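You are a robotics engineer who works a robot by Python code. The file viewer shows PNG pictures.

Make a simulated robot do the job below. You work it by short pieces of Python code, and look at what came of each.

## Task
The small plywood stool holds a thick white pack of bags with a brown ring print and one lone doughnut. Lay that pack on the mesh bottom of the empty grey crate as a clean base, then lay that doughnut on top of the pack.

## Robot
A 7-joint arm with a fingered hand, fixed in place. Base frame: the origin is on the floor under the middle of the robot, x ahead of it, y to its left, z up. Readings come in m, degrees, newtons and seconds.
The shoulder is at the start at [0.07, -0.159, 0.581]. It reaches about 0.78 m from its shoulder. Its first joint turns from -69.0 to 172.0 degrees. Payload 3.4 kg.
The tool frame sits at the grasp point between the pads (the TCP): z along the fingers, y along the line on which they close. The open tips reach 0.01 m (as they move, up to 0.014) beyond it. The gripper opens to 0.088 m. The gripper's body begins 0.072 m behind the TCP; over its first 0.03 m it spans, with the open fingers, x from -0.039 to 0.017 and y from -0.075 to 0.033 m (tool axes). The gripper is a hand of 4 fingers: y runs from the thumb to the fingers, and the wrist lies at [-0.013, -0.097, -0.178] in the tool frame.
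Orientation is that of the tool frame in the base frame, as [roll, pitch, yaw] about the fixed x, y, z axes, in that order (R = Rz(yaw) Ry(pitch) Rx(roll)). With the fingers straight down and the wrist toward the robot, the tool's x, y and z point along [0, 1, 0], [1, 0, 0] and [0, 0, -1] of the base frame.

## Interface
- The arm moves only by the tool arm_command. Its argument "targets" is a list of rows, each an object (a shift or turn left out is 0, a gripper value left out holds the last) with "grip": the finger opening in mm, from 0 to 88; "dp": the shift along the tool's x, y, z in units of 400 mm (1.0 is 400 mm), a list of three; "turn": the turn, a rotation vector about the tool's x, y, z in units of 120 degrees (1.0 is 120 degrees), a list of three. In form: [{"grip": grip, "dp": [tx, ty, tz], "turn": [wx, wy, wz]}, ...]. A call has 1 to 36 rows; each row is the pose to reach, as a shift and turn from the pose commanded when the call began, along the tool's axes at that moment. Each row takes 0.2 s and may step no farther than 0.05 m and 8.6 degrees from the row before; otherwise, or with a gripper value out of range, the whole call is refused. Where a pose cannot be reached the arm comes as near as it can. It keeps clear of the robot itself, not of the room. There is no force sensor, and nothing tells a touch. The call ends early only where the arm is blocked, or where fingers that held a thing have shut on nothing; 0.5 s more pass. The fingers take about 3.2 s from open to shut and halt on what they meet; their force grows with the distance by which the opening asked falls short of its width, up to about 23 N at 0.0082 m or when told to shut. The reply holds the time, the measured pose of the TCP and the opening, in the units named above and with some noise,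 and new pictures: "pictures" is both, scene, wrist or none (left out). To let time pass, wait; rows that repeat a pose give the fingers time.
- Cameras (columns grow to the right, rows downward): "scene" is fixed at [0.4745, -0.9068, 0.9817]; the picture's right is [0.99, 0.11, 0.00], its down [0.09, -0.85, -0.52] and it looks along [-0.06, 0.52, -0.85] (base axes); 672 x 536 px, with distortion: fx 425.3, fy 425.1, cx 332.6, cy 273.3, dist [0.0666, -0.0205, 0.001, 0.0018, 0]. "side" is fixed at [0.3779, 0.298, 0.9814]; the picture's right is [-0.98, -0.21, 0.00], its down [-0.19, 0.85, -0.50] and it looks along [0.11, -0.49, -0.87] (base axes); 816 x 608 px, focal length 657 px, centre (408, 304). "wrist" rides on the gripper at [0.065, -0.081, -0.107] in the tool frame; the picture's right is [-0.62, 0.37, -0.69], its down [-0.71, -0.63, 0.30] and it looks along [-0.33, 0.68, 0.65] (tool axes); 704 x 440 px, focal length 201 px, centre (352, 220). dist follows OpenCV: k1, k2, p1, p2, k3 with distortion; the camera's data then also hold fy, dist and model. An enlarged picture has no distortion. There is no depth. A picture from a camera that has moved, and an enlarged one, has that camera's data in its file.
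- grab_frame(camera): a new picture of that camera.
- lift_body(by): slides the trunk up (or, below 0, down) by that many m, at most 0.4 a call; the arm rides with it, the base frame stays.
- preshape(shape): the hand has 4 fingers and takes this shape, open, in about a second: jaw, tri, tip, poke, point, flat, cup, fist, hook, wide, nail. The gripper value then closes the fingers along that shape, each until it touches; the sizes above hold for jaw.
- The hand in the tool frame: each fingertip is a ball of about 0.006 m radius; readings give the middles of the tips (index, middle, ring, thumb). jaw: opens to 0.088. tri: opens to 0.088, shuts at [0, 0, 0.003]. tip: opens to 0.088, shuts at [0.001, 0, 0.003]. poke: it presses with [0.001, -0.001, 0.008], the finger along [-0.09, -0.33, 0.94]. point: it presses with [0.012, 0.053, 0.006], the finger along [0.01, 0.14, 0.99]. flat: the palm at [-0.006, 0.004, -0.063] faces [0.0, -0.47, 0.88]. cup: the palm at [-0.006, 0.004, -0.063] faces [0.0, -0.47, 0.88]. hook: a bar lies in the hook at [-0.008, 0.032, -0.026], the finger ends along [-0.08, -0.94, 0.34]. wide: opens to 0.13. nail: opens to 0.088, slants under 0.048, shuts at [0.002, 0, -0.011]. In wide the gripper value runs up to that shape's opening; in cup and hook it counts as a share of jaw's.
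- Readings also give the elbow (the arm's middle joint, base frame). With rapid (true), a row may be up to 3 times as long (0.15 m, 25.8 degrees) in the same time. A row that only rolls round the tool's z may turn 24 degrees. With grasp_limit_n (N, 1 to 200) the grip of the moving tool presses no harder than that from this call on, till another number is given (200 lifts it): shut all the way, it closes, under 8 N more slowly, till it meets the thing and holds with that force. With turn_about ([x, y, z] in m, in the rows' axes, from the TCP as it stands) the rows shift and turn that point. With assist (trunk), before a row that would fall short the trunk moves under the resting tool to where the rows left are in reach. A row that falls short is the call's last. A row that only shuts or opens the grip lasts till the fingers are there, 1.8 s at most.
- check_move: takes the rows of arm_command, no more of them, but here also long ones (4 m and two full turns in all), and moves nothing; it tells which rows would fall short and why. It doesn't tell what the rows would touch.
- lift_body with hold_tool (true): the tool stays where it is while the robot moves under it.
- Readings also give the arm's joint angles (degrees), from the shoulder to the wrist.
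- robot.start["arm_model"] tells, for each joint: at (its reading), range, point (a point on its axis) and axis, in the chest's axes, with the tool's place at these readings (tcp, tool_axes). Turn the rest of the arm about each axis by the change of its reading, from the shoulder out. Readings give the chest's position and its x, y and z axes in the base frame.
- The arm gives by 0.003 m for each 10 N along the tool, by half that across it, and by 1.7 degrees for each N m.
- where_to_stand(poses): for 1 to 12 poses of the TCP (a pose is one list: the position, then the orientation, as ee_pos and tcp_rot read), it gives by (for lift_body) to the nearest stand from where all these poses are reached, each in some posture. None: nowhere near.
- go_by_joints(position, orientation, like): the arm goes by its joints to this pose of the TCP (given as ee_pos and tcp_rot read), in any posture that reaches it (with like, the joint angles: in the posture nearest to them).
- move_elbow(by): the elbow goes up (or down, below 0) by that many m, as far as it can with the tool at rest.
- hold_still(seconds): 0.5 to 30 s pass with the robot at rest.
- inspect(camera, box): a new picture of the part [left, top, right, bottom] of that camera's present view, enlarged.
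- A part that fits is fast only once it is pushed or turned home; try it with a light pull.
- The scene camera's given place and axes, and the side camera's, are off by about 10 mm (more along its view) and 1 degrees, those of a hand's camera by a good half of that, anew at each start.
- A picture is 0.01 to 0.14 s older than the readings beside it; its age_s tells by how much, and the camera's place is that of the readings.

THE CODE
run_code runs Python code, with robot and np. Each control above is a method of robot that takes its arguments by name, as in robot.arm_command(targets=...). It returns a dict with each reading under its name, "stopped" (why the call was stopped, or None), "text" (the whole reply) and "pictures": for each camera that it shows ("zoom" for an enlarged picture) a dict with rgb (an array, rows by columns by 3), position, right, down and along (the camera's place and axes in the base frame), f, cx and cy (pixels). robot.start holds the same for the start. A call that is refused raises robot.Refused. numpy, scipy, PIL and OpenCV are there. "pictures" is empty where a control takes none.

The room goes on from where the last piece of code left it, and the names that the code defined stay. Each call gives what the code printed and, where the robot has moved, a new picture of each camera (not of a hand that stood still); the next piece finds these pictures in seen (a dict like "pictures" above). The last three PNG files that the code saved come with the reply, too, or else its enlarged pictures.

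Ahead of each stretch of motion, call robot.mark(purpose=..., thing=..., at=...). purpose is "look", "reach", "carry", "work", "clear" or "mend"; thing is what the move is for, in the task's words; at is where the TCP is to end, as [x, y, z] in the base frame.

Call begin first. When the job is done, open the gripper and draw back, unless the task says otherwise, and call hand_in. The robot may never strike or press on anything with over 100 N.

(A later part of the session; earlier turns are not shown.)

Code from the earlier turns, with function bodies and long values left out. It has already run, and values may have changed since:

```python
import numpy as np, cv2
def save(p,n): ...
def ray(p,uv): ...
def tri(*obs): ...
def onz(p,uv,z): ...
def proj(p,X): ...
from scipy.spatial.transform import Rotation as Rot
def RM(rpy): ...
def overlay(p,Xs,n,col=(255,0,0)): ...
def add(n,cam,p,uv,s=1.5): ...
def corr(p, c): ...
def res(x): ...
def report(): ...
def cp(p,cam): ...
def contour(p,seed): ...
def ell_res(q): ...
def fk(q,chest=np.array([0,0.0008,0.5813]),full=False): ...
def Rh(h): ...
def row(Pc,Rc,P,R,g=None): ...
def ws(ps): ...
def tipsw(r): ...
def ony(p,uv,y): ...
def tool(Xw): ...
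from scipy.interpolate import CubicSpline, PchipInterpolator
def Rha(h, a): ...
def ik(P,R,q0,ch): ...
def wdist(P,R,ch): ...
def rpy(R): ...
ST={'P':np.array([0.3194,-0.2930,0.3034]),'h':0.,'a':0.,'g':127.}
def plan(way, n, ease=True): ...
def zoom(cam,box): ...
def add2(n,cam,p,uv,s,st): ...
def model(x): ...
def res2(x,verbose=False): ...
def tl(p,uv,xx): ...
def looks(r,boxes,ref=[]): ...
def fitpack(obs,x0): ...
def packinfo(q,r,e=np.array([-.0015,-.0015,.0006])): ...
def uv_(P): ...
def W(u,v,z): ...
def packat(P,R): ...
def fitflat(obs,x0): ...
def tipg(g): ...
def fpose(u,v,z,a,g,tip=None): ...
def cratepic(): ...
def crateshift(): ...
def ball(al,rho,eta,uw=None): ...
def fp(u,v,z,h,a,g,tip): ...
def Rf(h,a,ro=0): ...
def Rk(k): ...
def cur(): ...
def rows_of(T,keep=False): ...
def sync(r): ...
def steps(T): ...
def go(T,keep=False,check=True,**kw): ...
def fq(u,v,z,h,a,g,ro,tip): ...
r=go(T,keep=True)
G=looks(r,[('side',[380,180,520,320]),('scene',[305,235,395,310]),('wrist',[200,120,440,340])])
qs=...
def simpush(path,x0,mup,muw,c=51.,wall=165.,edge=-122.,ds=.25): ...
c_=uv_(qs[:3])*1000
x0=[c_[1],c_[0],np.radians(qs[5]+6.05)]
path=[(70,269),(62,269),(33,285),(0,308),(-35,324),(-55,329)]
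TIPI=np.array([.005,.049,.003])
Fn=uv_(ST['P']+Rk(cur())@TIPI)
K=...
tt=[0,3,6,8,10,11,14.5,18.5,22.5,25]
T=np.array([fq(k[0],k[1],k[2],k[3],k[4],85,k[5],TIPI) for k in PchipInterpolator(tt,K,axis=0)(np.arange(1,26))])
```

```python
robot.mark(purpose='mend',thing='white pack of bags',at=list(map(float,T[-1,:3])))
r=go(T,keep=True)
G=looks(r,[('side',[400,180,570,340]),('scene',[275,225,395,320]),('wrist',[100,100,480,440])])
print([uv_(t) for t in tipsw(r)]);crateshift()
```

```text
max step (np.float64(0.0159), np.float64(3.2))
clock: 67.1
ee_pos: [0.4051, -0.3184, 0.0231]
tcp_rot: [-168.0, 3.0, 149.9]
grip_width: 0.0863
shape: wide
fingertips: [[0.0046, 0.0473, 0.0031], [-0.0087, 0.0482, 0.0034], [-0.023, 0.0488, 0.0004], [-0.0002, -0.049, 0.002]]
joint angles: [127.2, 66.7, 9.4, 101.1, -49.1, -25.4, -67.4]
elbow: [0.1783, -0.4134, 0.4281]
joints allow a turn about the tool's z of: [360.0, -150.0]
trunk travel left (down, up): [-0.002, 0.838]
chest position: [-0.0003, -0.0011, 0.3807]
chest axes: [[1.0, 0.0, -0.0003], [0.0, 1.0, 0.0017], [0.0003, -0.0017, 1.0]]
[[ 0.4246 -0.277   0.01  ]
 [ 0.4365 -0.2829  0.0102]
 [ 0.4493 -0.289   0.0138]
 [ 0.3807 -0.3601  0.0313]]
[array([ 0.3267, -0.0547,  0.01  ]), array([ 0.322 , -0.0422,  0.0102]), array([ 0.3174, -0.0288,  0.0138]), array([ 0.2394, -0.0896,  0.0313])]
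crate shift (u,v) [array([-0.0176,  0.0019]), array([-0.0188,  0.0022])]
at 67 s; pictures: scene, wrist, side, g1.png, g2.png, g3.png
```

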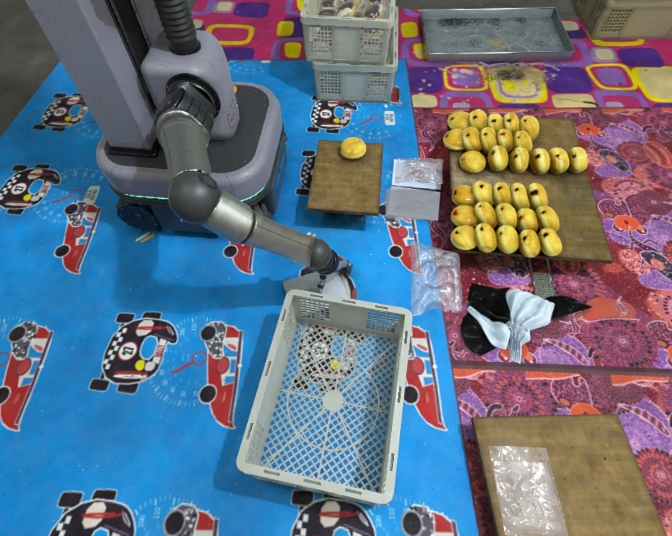

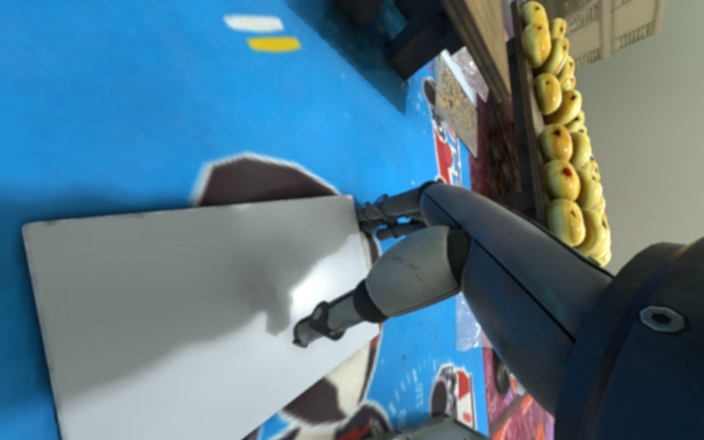

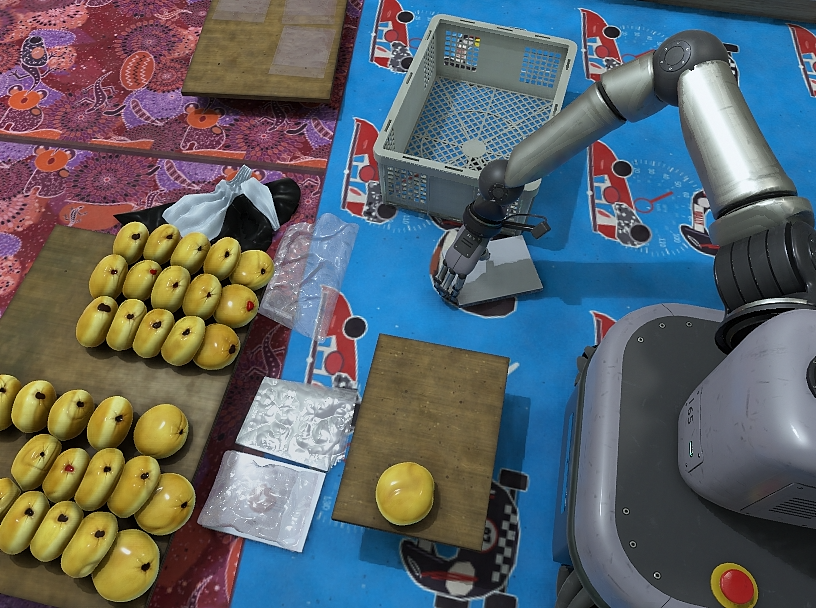

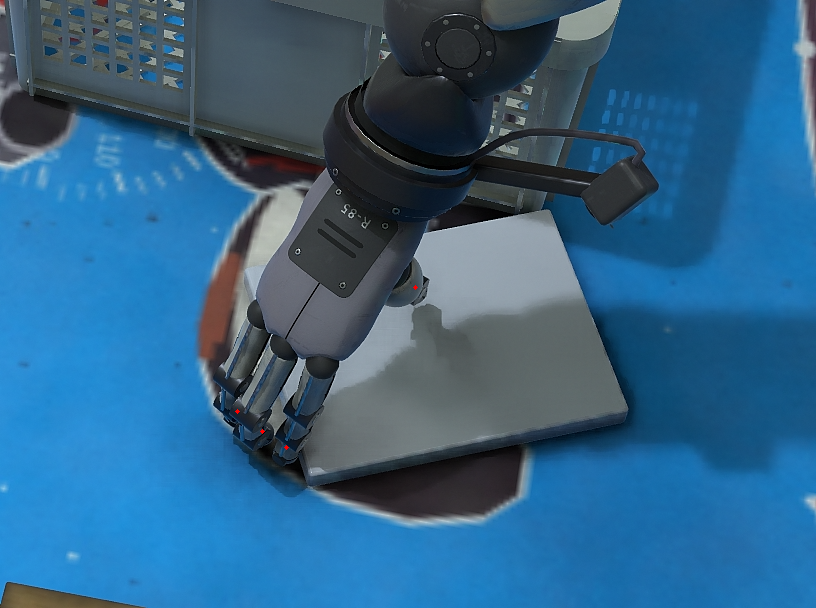

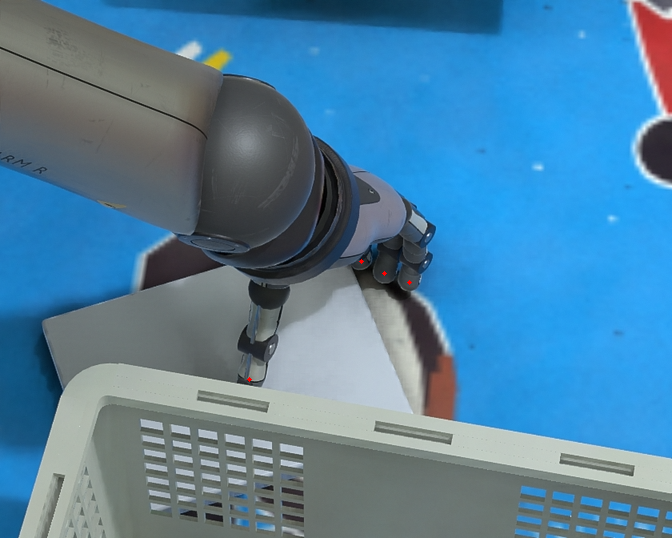

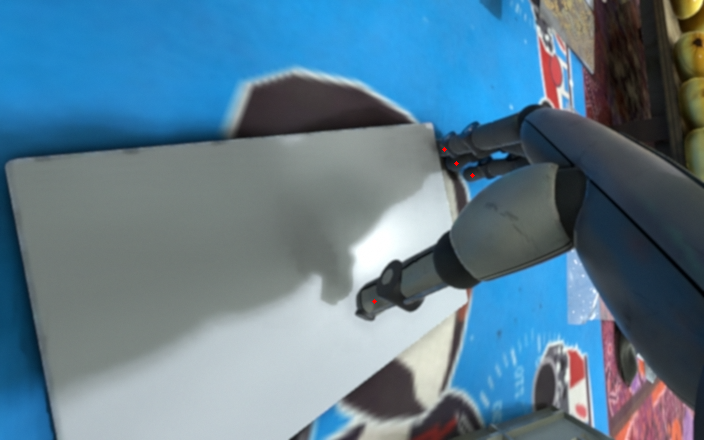

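```python
qs=fitflat([(G[0],{'A':(628,410),'B':(550,209),'D':(309,476)},1),(G[1],{'A':(42,320)},1)],[.37,-.34,.006,25]);print(uv_(qs[:3]))
qw=fitflat([(G[2],{'A':(6,160),'D':(432,122)},1),(G[0],{'B':(550,209)},.05)],[.37,-.34,.006,25]);print([onz(G[2],u,.012) for u in((6,160),(432,122))])
packinfo(qs,r,np.zeros(3))
hW=qs[5]-90;PW=np.r_[qs[:2],.001]
Rw=Rf(hW,0)
for nm,p in(('ringtip',[-.029,.078,-.013]),('ringPIP',[-.031,.07,-.045]),('mid',[-.015,.079,-.02]),('cam',[.065,-.081,-.107]),('wrist',[-.013,-.097,-.178]),('flange',[-.04,-.015,-.13])): print(nm,uv_(PW+Rw@np.array(p)),PW+Rw@np.array(p))
print(ws([list(PW)+rpy(Rw)]))
TH=np.array([0,-.0645,-.007])
for h,foot in((0,[.42,-.29]),(-15,[.43,-.32]),(-25,[.44,-.335]),(-6,[.42,-.30])):
    R=Rf(h,-63);P=np.r_[foot,.0065]-R@TH
    print(h,P,'wrist',P+R@np.array([-.013,-.097,-.178]),'cam',P+R@np.array([.065,-.081,-.107]))
    R0_=Rf(h,0);P0_=np.r_[foot,.009]-R0_@TH
    rows=[row(ST['P'],Rk(cur()),a,b) for a,b in((PW+[0,0,.03],Rw),(PW,Rw),(P0_,R0_),(P,R),(P+[-.06,0,0],R),(np.r_[foot,.13],Rf(h,0)),(np.r_[foot,.07],Rf(h,0)))]
    print(robot.check_move(targets=rows)['text'])
```

```text
pack [ 0.3681 -0.3468  0.0067 25.1003] res 0.7
[ 0.2513 -0.1035  0.0067]
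pack [ 0.3666 -0.3472  0.0058 25.1703] res 0.1
[array([ 0.2744, -0.3273,  0.012 ]), array([ 0.4099, -0.2637,  0.012 ])]
tips in pack [[ 0.0808  0.0393  0.0033]
 [ 0.089   0.0288  0.0035]
 [ 0.0981  0.0179  0.0071]
 [ 0.0057 -0.0174  0.0247]]
bottom corners {'a': array([ 0.2759, -0.3268,  0.0007]), 'b': array([ 0.3245, -0.4304,  0.0007]), 'c': array([ 0.4603, -0.3668,  0.0007]), 'd': array([ 0.4118, -0.2632,  0.0007])}
in tool [ 0.0186 -0.039   0.0241] [[-0.5699  0.82   -0.0523]
 [ 0.8094  0.5493 -0.2076]
 [-0.1415 -0.1607 -0.9768]]
ringtip [ 0.1695 -0.0879  0.014 ] [ 0.3749 -0.4297  0.014 ]
ringPIP [ 0.1753 -0.0938  0.046 ] [ 0.3697 -0.4234  0.046 ]
mid [ 0.1759 -0.0754  0.021 ] [ 0.388  -0.4247  0.021 ]
cam [ 0.3542 -0.0897  0.108 ] [ 0.3926 -0.2459  0.108 ]
wrist [ 0.3276 -0.1648  0.179 ] [ 0.3152 -0.2645  0.179 ]
flange [ 0.2434 -0.1455  0.131 ] [ 0.3255 -0.3502  0.131 ]
by: 0.0
0 [ 0.4555 -0.29    0.0608] wrist [ 0.2529 -0.303   0.0552] cam [ 0.3234 -0.225   0.0372]
every row is in reach
fingertips at the last pose, as now bent (base frame): [[0.468, -0.285, 0.067], [0.468, -0.299, 0.067], [0.469, -0.313, 0.07], [0.371, -0.29, 0.068]]
-15 [ 0.4643 -0.3292  0.0608] wrist [ 0.2652 -0.2893  0.0552] cam [ 0.3535 -0.2322  0.0372]
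every row is in reach
fingertips at the last pose, as now bent (base frame): [[0.478, -0.328, 0.067], [0.474, -0.341, 0.067], [0.472, -0.355, 0.07], [0.383, -0.308, 0.068]]
-25 [ 0.4722 -0.35    0.0608] wrist [ 0.283  -0.2762  0.0552] cam [ 0.3799 -0.2353  0.0372]
every row is in reach
fingertips at the last pose, as now bent (base frame): [[0.486, -0.351, 0.067], [0.48, -0.364, 0.067], [0.475, -0.377, 0.07], [0.396, -0.314, 0.068]]
-6 [ 0.4553 -0.3037  0.0608] wrist [ 0.2524 -0.2955  0.0552] cam [ 0.3307 -0.2253  0.0372]
every row is in reach
fingertips at the last pose, as now bent (base frame): [[0.469, -0.3, 0.067], [0.467, -0.314, 0.067], [0.467, -0.328, 0.07], [0.372, -0.295, 0.068]]
at 67 s; pictures: scene, wrist, side
```

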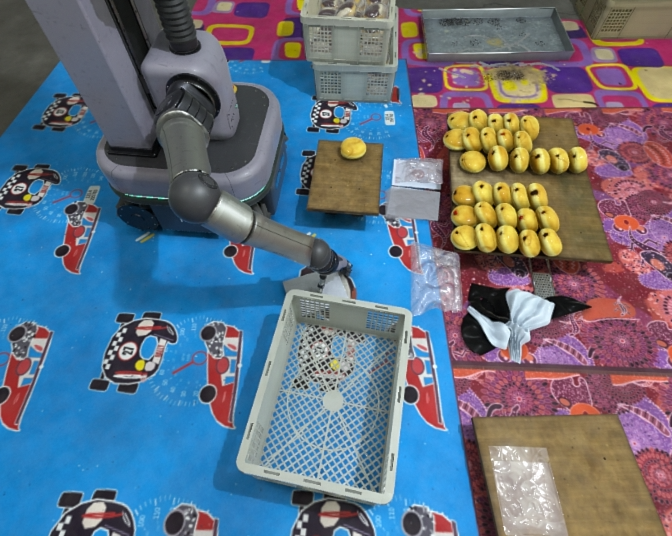

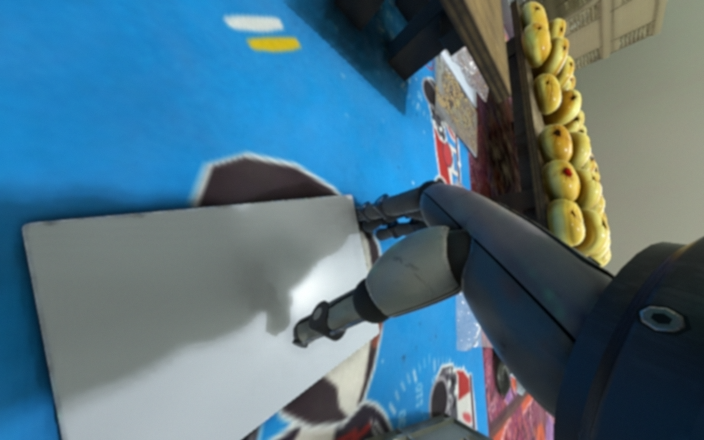

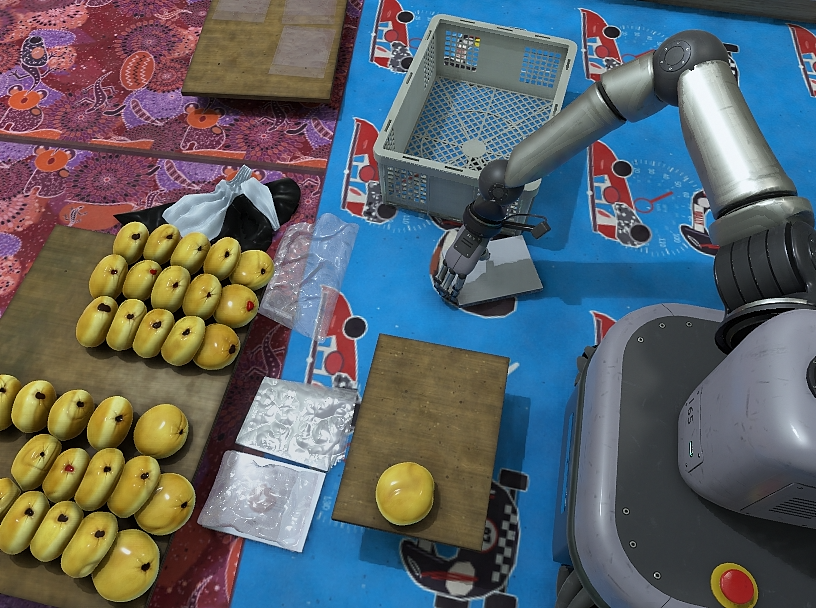

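```python
hW=-64.9;Rw=Rf(hW,0);PW=np.array([.3675,-.347,0])+.007*Rw[:,0]
def path(K,tt):
    K=np.vstack([cur()]+[np.r_[k] for k in K]);return PchipInterpolator([0]+list(tt),K,axis=0)(np.arange(1,tt[-1]+1))
T=path([np.r_[.405,-.316,.036,52,7,100,-1],np.r_[.39,-.322,.036,-5,0,130,0],np.r_[PW[0],PW[1]+.003,.028,-60,0,130,0],np.r_[PW[0],PW[1],.02,hW,0,130,0]],[3,10,17,19])
print(min(uv_(k[:3]+Rk(k)@np.array([-.029,.078,-.013]))[0] for k in T))
robot.mark(purpose='mend',thing='white pack of bags',at=[float(PW[0]),float(PW[1]),0.001])
r=go(T)
G=looks(r,[('side',[400,180,570,340]),('scene',[275,225,395,320]),('wrist',[130,100,480,440])])
```

```text
0.1728922936156234
max step (np.float64(0.007), np.float64(9.6))
Traceback (most recent call last):
  File "code44", line 8, in <module>
    r=go(T)
  File "code39", line 16, in go
    r=robot.arm_command(targets=rows,**kw)
Refused: row 7 steps farther than a row can; nothing moved
at 67 s; pictures: scene, wrist, side
```

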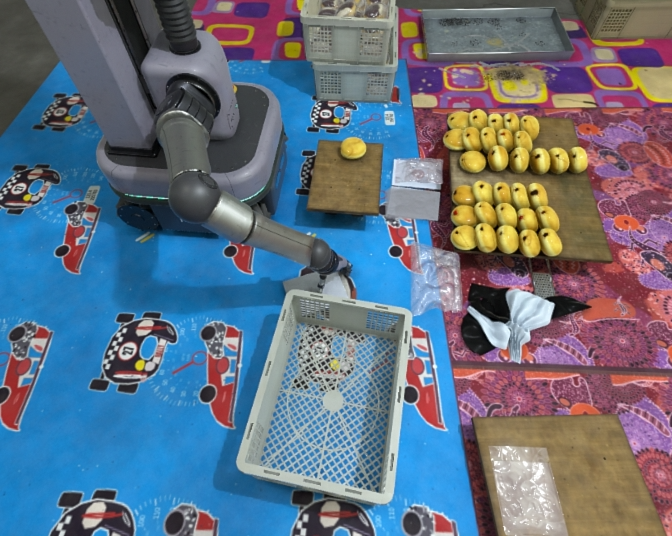

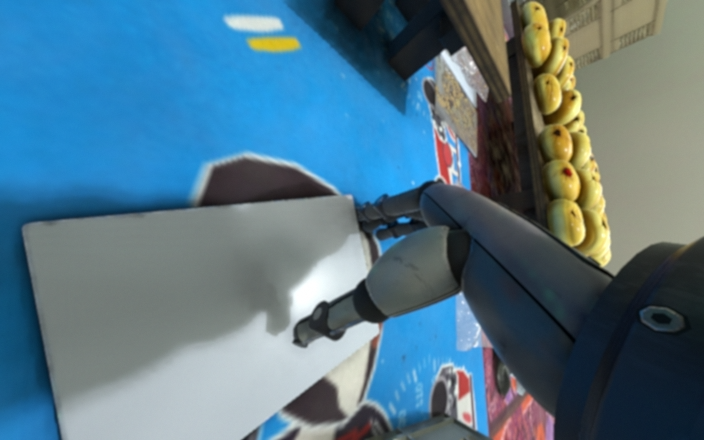

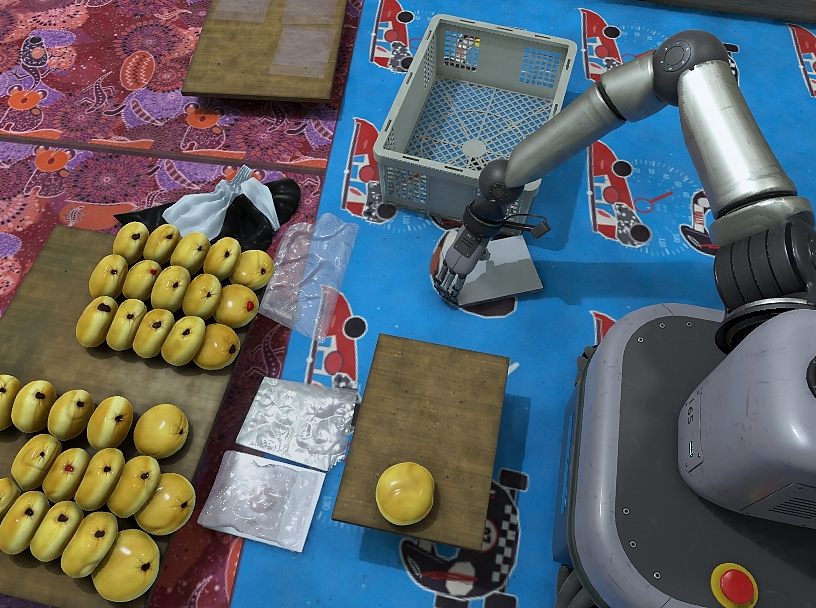

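```python
T=path([np.r_[.405,-.316,.036,50,7,100,-1],np.r_[.39,-.322,.036,-5,0,130,0],np.r_[PW[0],PW[1]+.003,.028,-58,0,130,0],np.r_[PW[0],PW[1],.02,hW,0,130,0]],[3,11,19,21])
print(min(uv_(k[:3]+Rk(k)@np.array([-.013,-.097,-.178]))[0] for k in T))
r=go(T)
G=looks(r,[('side',[400,180,570,340]),('scene',[275,225,395,320]),('wrist',[130,100,480,440])])
```

```text
0.21784991307485915
max step (np.float64(0.007), np.float64(7.8))
clock: 71.8
ee_pos: [0.3735, -0.3443, 0.0198]
tcp_rot: [-179.9, 0.0, 25.1]
grip_width: 0.1296
shape: wide
fingertips: [[0.0061, 0.0699, -0.0121], [-0.0081, 0.0706, -0.0107], [-0.0231, 0.0709, -0.0136], [-0.0002, -0.0711, -0.0129]]
joint angles: [124.1, 37.8, -3.3, 122.3, 42.8, 51.0, -15.8]
elbow: [0.267, -0.3317, 0.4801]
joints allow a turn about the tool's z of: [300.0, -90.0]
trunk travel left (down, up): [-0.002, 0.838]
chest position: [-0.0002, -0.0009, 0.3802]
chest axes: [[1.0, 0.0, -0.0004], [0.0, 1.0, 0.0014], [0.0004, -0.0014, 1.0]]
[[ 0.4087 -0.405   0.0318]
 [ 0.3961 -0.4117  0.0304]
 [ 0.3827 -0.4183  0.0333]
 [ 0.3432 -0.28    0.0328]]
at 72 s; pictures: scene, wrist, side, g1.png, g2.png, g3.png
```

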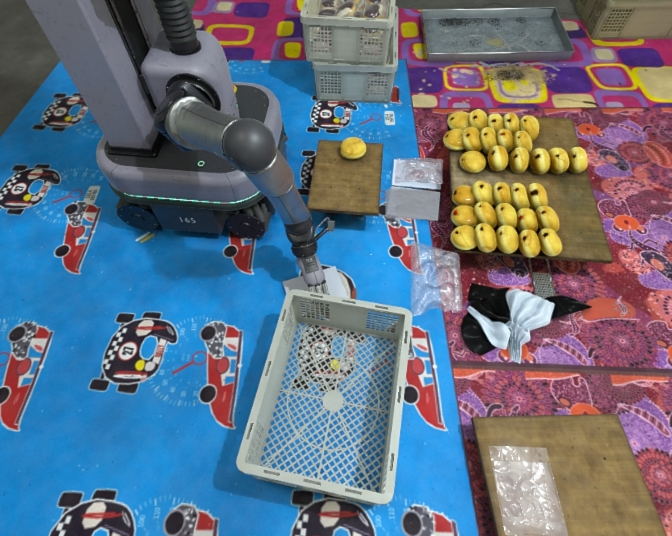

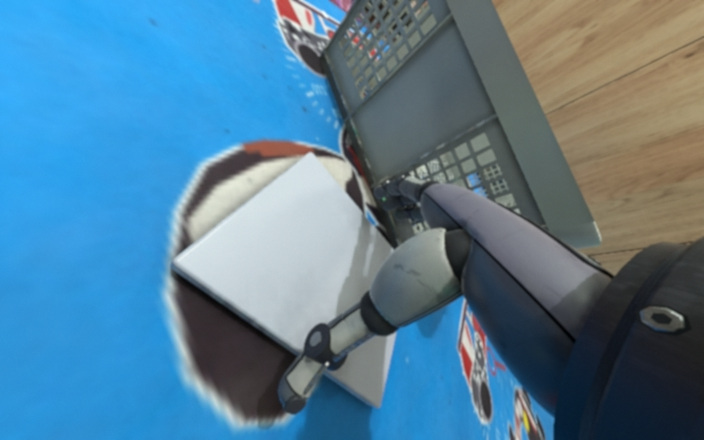

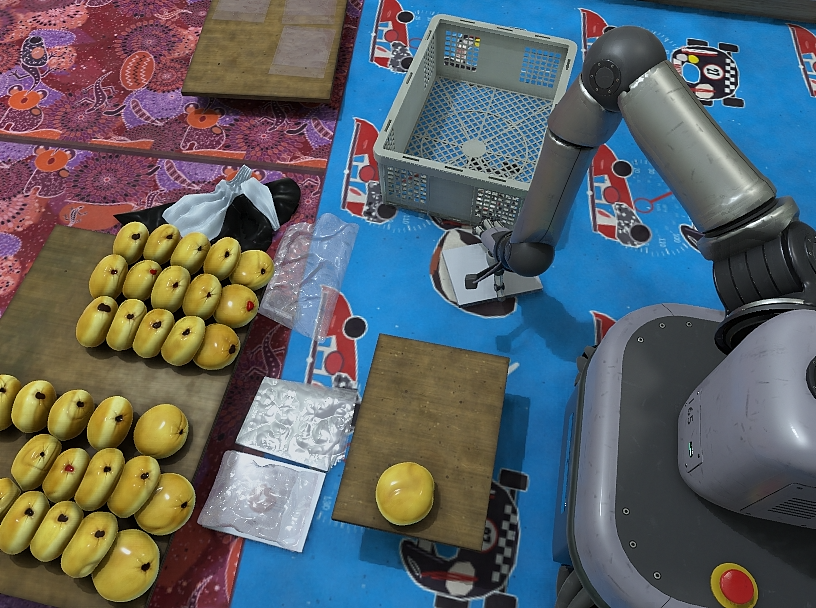

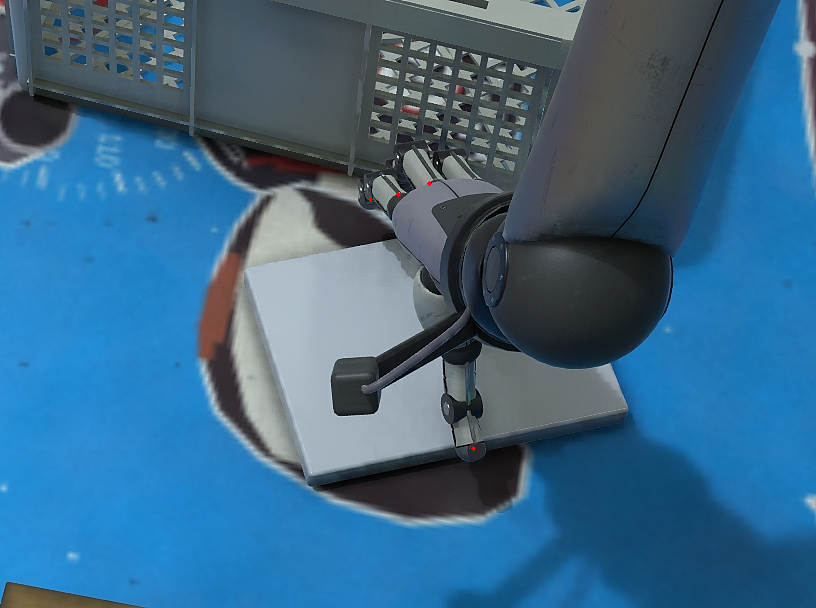

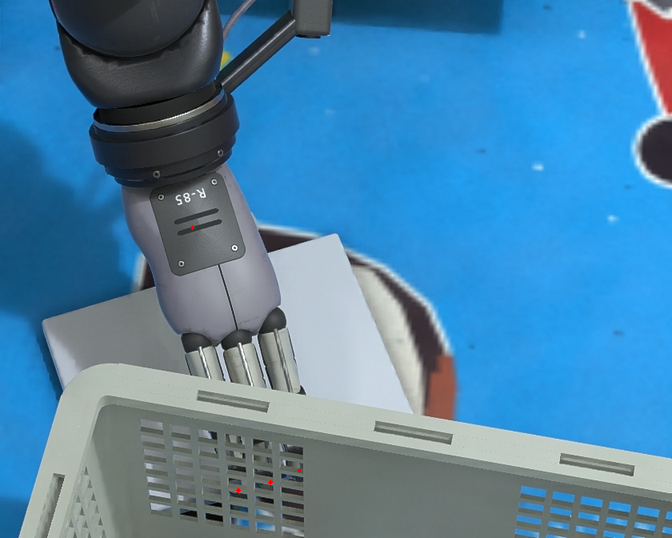

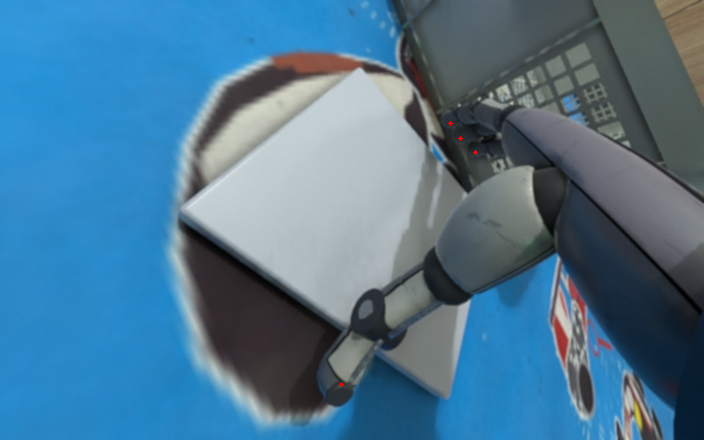

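```python
qw=fitflat([(G[2],{'C':(361,67),'D':(180,208),'A':(449,398)},1)],[.37,-.34,.006,25]);pt,Rr=packinfo(qw,r,np.zeros(3))
if abs(pt[1])<.005:
    PW=PW+Rw[:,1]*pt[1]*.6
    T=np.array([np.r_[PW[0],PW[1],z,hW,0,g,0] for z,g in((.016,130),(.009,130),(.003,130),(.0005,130),(.0005,112))])
    r=go(T,grasp_limit_n=12);print(np.array(tipsw(r)))
    if .1125<r['grip_width']<.12 and not r['stopped']:
        HT=-10.
        robot.mark(purpose='mend',thing='white pack of bags',at=[.488,-.312,0.0005])
        T=path([np.r_[.385,-.325,.0005,-60,0,112,0],np.r_[.435,-.314,.0005,-35,0,112,0],np.r_[.482,-.312,.0005,-13,0,112,0],np.r_[.488,-.312,.0005,HT,0,112,0]],[4,9,14,16])
        r=go(T,keep=True)
G=looks(r,[('side',[350,170,540,340]),('scene',[290,205,410,305]),('wrist',[130,100,480,440])])
```

```text
pack [ 0.3705 -0.349   0.0052 25.0785] res 0.9
tips in pack [[ 0.0108 -0.067   0.0266]
 [-0.0034 -0.0677  0.0252]
 [-0.0184 -0.068   0.0281]
 [ 0.0045  0.074   0.0276]]
bottom corners {'a': array([ 0.2783, -0.3289, -0.0008]), 'b': array([ 0.3268, -0.4326, -0.0008]), 'c': array([ 0.4627, -0.369 , -0.0008]), 'd': array([ 0.4142, -0.2654, -0.0008])}
in tool [-0.0047  0.003   0.0146] [[ 1.      0.0004  0.    ]
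 [ 0.0004 -1.     -0.0017]
 [-0.      0.0017 -1.    ]]
max step (np.float64(0.007), np.float64(0.0))
clock: 74.6
ee_pos: [0.3756, -0.3463, 0.0012]
tcp_rot: [179.9, -0.1, 25.2]
grip_width: 0.1178
shape: wide
fingertips: [[0.0063, 0.0623, -0.0058], [-0.0089, 0.0629, -0.0053], [-0.0227, 0.0628, -0.007], [0.0002, -0.0656, -0.008]]
joint angles: [118.9, 38.0, -1.1, 119.1, 41.2, 51.3, -14.1]
elbow: [0.2793, -0.3313, 0.4609]
joints allow a turn about the tool's z of: [300.0, -80.0]
trunk travel left (down, up): [-0.002, 0.838]
chest position: [-0.0003, -0.0008, 0.3802]
chest axes: [[1.0, 0.0, -0.0001], [0.0, 1.0, 0.0011], [0.0001, -0.0011, 1.0]]
[[ 0.4078 -0.4     0.0071]
 [ 0.3943 -0.407   0.0066]
 [ 0.3818 -0.4128  0.0083]
 [ 0.3478 -0.2869  0.0091]]
max step (np.float64(0.012), np.float64(6.0))
clock: 78.4
ee_pos: [0.4883, -0.3126, 0.0038]
tcp_rot: [179.8, -0.1, 79.5]
grip_width: 0.118
shape: wide
fingertips: [[0.0045, 0.0594, -0.0053], [-0.01, 0.0598, -0.0037], [-0.0242, 0.0589, -0.0047], [0.0001, -0.0669, -0.0109]]
joint angles: [116.3, 38.8, 1.6, 101.8, -0.3, 23.8, -29.8]
elbow: [0.2792, -0.3369, 0.4523]
joints allow a turn about the tool's z of: [170.0, -140.0]
trunk travel left (down, up): [-0.002, 0.838]
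chest position: [-0.0004, -0.0008, 0.3802]
chest axes: [[1.0, 0.0, 0.0001], [0.0, 1.0, 0.001], [-0.0001, -0.001, 1.0]]
[[ 0.5475 -0.319   0.0093]
 [ 0.5453 -0.3333  0.0077]
 [ 0.5418 -0.3471  0.0087]
 [ 0.4225 -0.3003  0.0145]]
at 78 s; pictures: scene, wrist, side, g1.png, g2.png, g3.png
```

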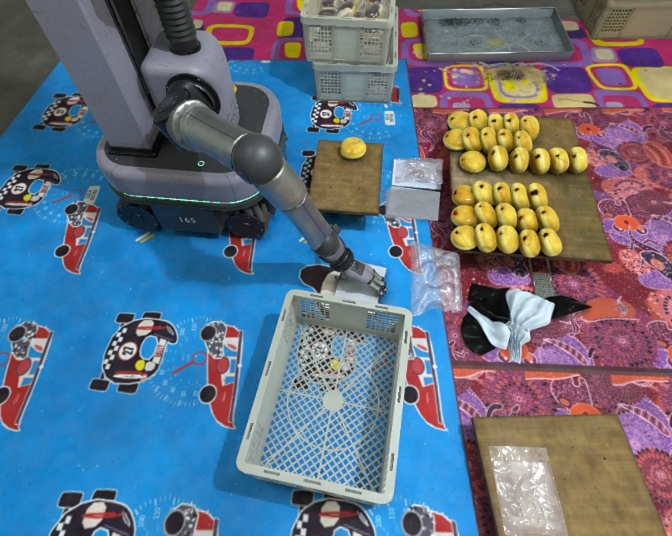

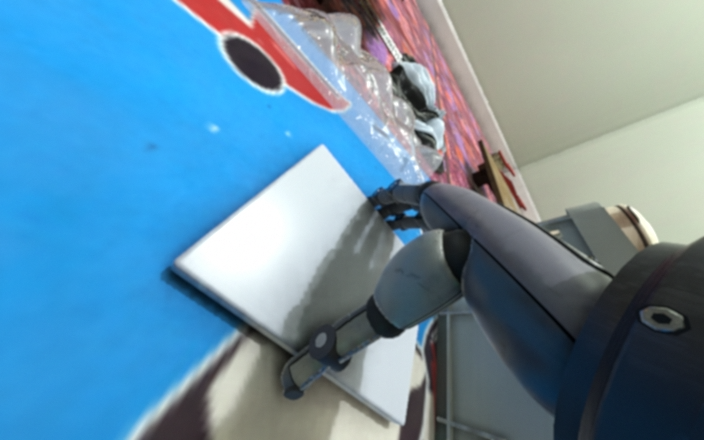

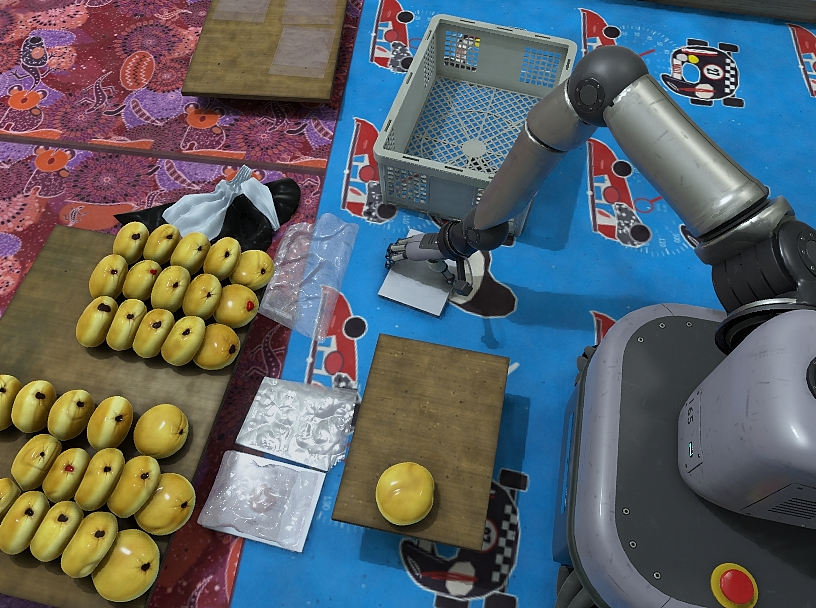

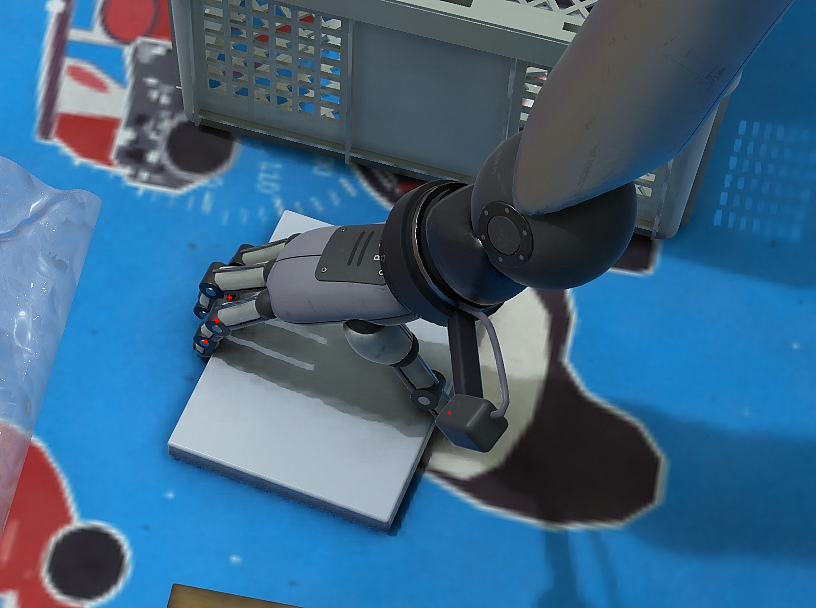

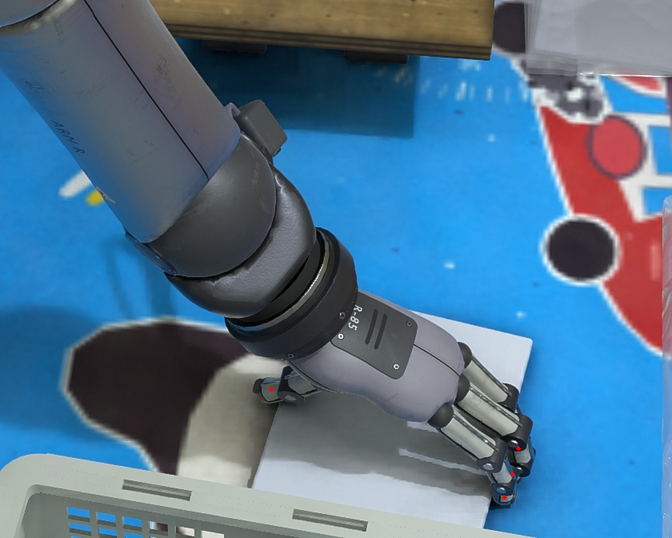

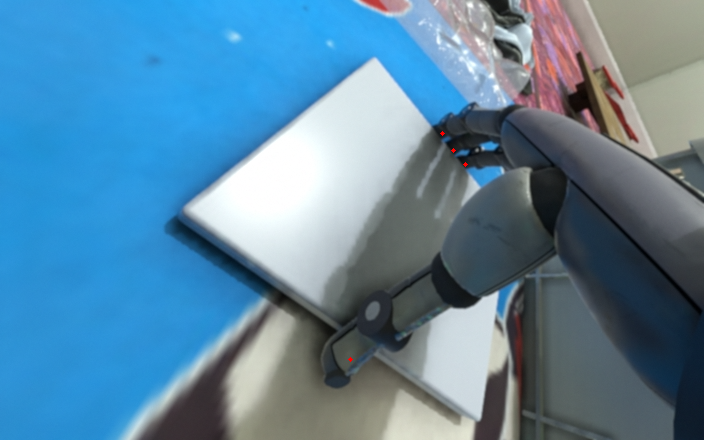

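```python
TH=np.array([0,-.066,-.010])
F0=ST['P']+Rk(cur())@TH;print(F0)
DT=np.array([np.cos(np.radians(HT)),np.sin(np.radians(HT)),0])
def tpose(al,g):
    z=np.interp(al,[0,15,30,40,70],[F0[2],F0[2]-.0035,F0[2]-.0062,.0045,.0045]);dx=np.interp(al,[0,30,60],[0,-.006,-.0085])
    return np.r_[np.r_[F0[:2],z]+dx*DT-Rf(HT,-al)@TH,HT,-al,g,0]
n=11;t=np.arange(1,n+1)/n;t=.4*t+.6*(.5-.5*np.cos(np.pi*t))
T=np.array([tpose(45*k,112) for k in t])
robot.mark(purpose='mend',thing='white pack of bags',at=list(map(float,T[-1,:3])))
r=go(T,keep=True)
G=looks(r,[('side',[370,180,560,350]),('scene',[290,225,400,310]),('wrist',[130,100,480,440])])
```

```text
[ 0.423  -0.3005  0.0105]
max step (np.float64(0.0059), np.float64(5.5))
clock: 81.2
ee_pos: [0.4664, -0.3086, 0.046]
tcp_rot: [136.2, -0.1, 80.3]
grip_width: 0.1119
shape: wide
fingertips: [[0.0053, 0.059, -0.0034], [-0.0095, 0.0582, -0.0021], [-0.0242, 0.0589, -0.0047], [0.0004, -0.0645, -0.0069]]
joint angles: [100.0, 57.0, 11.1, 113.1, -38.4, 80.6, -26.2]
elbow: [0.2305, -0.392, 0.3788]
joints allow a turn about the tool's z of: [260.0, -220.0]
trunk travel left (down, up): [-0.002, 0.838]
chest position: [0.0004, -0.0002, 0.3803]
chest axes: [[1.0, -0.0002, 0.0003], [0.0002, 1.0, 0.0011], [-0.0003, -0.0011, 1.0]]
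[[ 0.5069 -0.3102  0.0893]
 [ 0.5048 -0.3249  0.0878]
 [ 0.501  -0.3391  0.0901]
 [ 0.4159 -0.2995  0.0063]]
at 81 s; pictures: scene, wrist, side, g1.png, g2.png, g3.png
```

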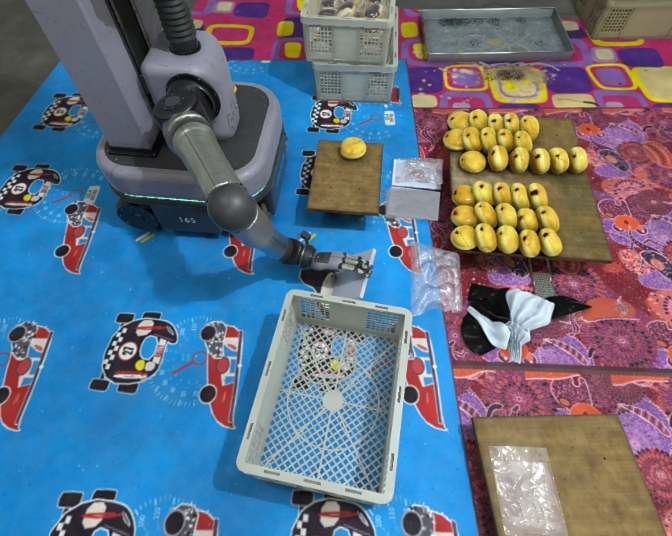

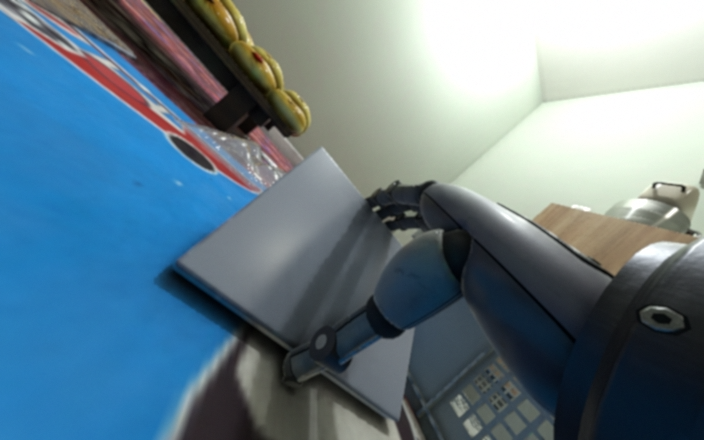

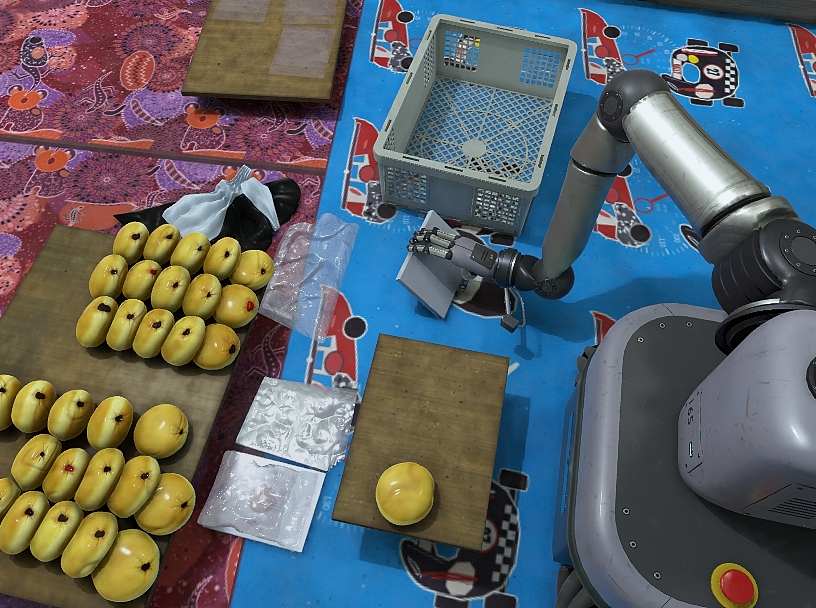

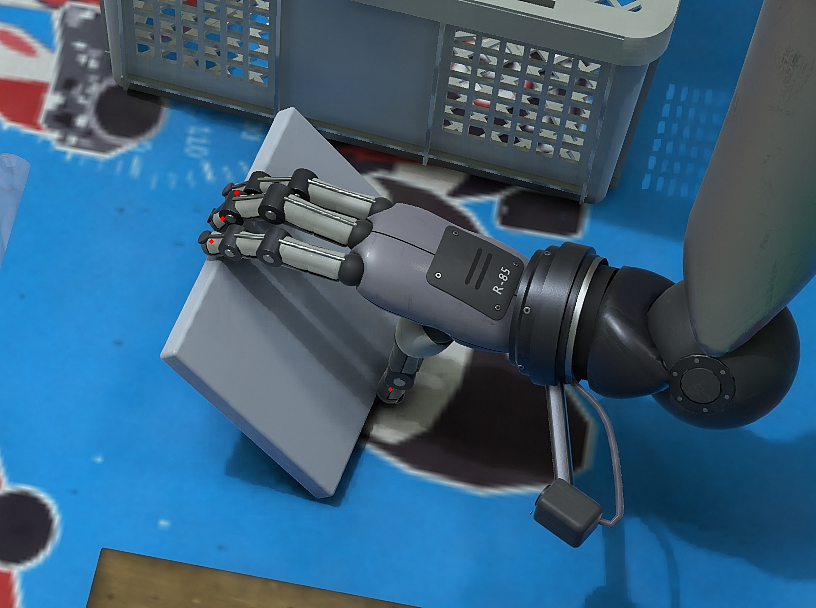

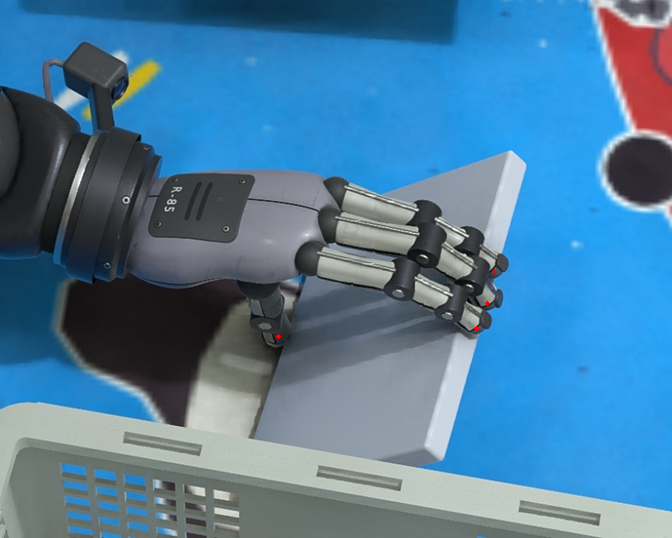

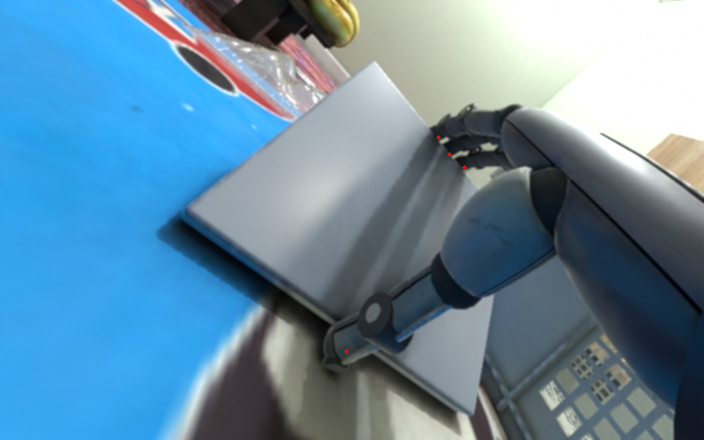

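```python
qs=fitpack([(G[0],{'C':(174,354),'c':(160,355),'B':(292,107),'b':(278,111),'D':(333,495),'d':(318,499)},1),(G[1],{'C':(510,149),'c':(526,166),'B':(424,447),'b':(441,461)},1)],[.46,-.31,.045,-45,0,80]);packinfo(qs,r,np.zeros(3))
qw=fitpack([(G[2],{'C':(374,61),'D':(185,210),'A':(474,416),'d':(179,217)},1)],qs);packinfo(qw,r,np.zeros(3));
k1=cp(zoom('wrist',[255,310,365,420]),'wrist');save(k1,'k1.png')
k2=cp(zoom('wrist',[350,170,430,245]),'wrist');save(k2,'k2.png')
```

```text
pack [  0.4616  -0.3155   0.0442 -45.4614   0.1132  79.9574] res 3.2
tips in pack [[ 0.013  -0.0628  0.0005]
 [-0.0018 -0.062  -0.0009]
 [-0.0165 -0.0628  0.0016]
 [ 0.0079  0.0605  0.0076]]
bottom corners {'a': array([ 0.4133, -0.3832, -0.0006]), 'b': array([ 0.4923, -0.397 ,  0.0809]), 'c': array([ 0.5185, -0.2493,  0.0806]), 'd': array([ 0.4394, -0.2355, -0.0009])}
in tool [-0.0076 -0.0038 -0.0012] [[ 1.      0.0015  0.0069]
 [ 0.0017 -0.9996 -0.029 ]
 [ 0.0068  0.029  -0.9996]]
pack [  0.4654  -0.3146   0.044  -42.4341  -0.4285  80.4577] res 1.1
tips in pack [[ 0.0115 -0.0602  0.0062]
 [-0.0033 -0.0594  0.005 ]
 [-0.018  -0.0601  0.0077]
 [ 0.0064  0.0634  0.0068]]
bottom corners {'a': array([ 0.4154, -0.3819,  0.0004]), 'b': array([ 0.4986, -0.3965,  0.0776]), 'c': array([ 0.5235, -0.2486,  0.0787]), 'd': array([ 0.4403, -0.234 ,  0.0015])}
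in tool [-0.0061 -0.0013  0.0015] [[ 1.      0.0018 -0.0061]
 [ 0.002  -0.9997  0.0238]
 [-0.006  -0.0239 -0.9997]]
at 81 s; pictures: k1.png, k2.png
```

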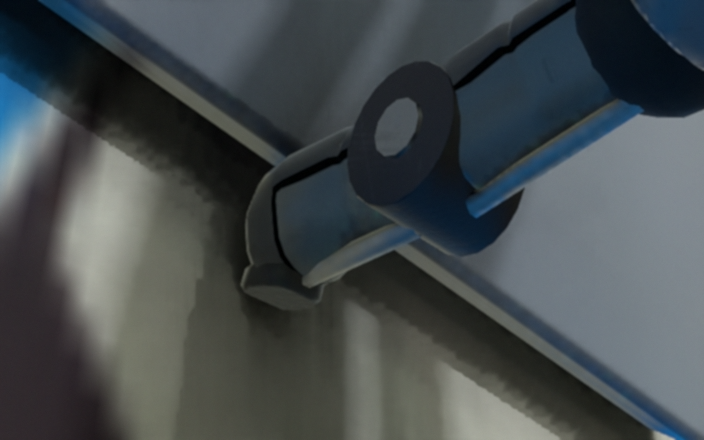

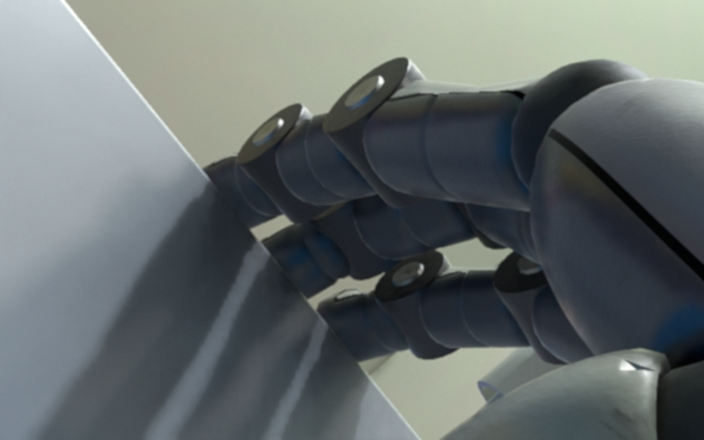

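```python
FT=np.mean(tipsw(r)[:3],0)-RM(r['tcp_rot'])[:,0]*np.mean([t[0] for t in r['fingertips'][:3]])
FOOT=np.r_[FT[:2],0]-.0798*DT+np.array([.001,0,0]);print(FOOT)
def spose(al):
    eta=np.interp(al,[45,71,90],[.006,.0053,.0035]);c,s=np.cos(np.radians(al)),np.sin(np.radians(al))
    F=FOOT+DT*(.12*c-eta*s)+np.array([0,0,.12*s+eta*c-.0015])
    a=np.interp(al,[45.5,55,60,71,75],[-44.7,-52,-56,-62.5,-63])
    tip=np.array([0,np.interp(al,[45.5,55,66],[.0587,.060,.062]),np.interp(al,[45.5,66],[-.0035,-.005])])
    g=108 if al<56 else 104 if al<64 else 100
    return np.r_[F-Rf(HT,a)@tip,HT,a,g,0]
print(cur(),spose(45.5))
n=14;t=np.arange(1,n+1)/n;t=.5*t+.5*(.5-.5*np.cos(np.pi*t))
T=np.array([spose(45.5+42.5*k) for k in t])
print('wrist z',min((k[:3]+Rk(k)@np.array([-.013,-.097,-.178]))[2] for k in T),'cam z',min((k[:3]+Rk(k)@np.array([.065,-.081,-.107]))[2] for k in T),T[-1,:3]+Rk(T[-1])@np.array([.065,-.081,-.107]),T[-1,:3]+Rk(T[-1])@np.array([-.013,-.097,-.178]))
robot.mark(purpose='mend',thing='white pack of bags',at=list(map(float,T[-1,:3])))
r=go(T,grasp_limit_n=10)
G=looks(r,[('side',[390,180,580,350]),('scene',[270,215,390,310]),('wrist',[130,100,480,440])])
```

```text
[ 0.4282 -0.3016  0.    ]
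[  0.4688  -0.3086   0.0441 -10.     -45.     112.       0.    ] [  0.4682  -0.3086   0.0445 -10.     -44.7    108.       0.    ]
wrist z 0.05258496920783483 cam z 0.03432013161448697 [ 0.2866 -0.2106  0.0374] [ 0.2036 -0.2751  0.0554]
max step (np.float64(0.007), np.float64(2.8))
clock: 84.8
ee_pos: [0.4111, -0.2974, 0.0675]
tcp_rot: [116.1, 0.0, 80.1]
grip_width: 0.102
shape: wide
fingertips: [[0.0049, 0.0549, -0.0018], [-0.0094, 0.0571, 0.0002], [-0.023, 0.0563, -0.0033], [0.0005, -0.0561, -0.002]]
joint angles: [77.6, 62.0, 23.9, 111.5, -58.1, 105.6, -30.5]
elbow: [0.2042, -0.3987, 0.325]
joints allow a turn about the tool's z of: [10.0, -190.0]
trunk travel left (down, up): [-0.002, 0.838]
chest position: [0.0003, -0.0003, 0.3804]
chest axes: [[1.0, -0.0001, 0.0005], [0.0001, 1.0, 0.0011], [-0.0005, -0.0011, 1.0]]
stopped in row 14: the held thing left the tool; the commanded pose is now the measured one
[[ 0.4341 -0.2964  0.1176]
 [ 0.4344 -0.311   0.1187]
 [ 0.4286 -0.3238  0.1195]
 [ 0.3851 -0.2924  0.018 ]]
at 85 s; pictures: scene, wrist, side, g1.png, g2.png, g3.png
```

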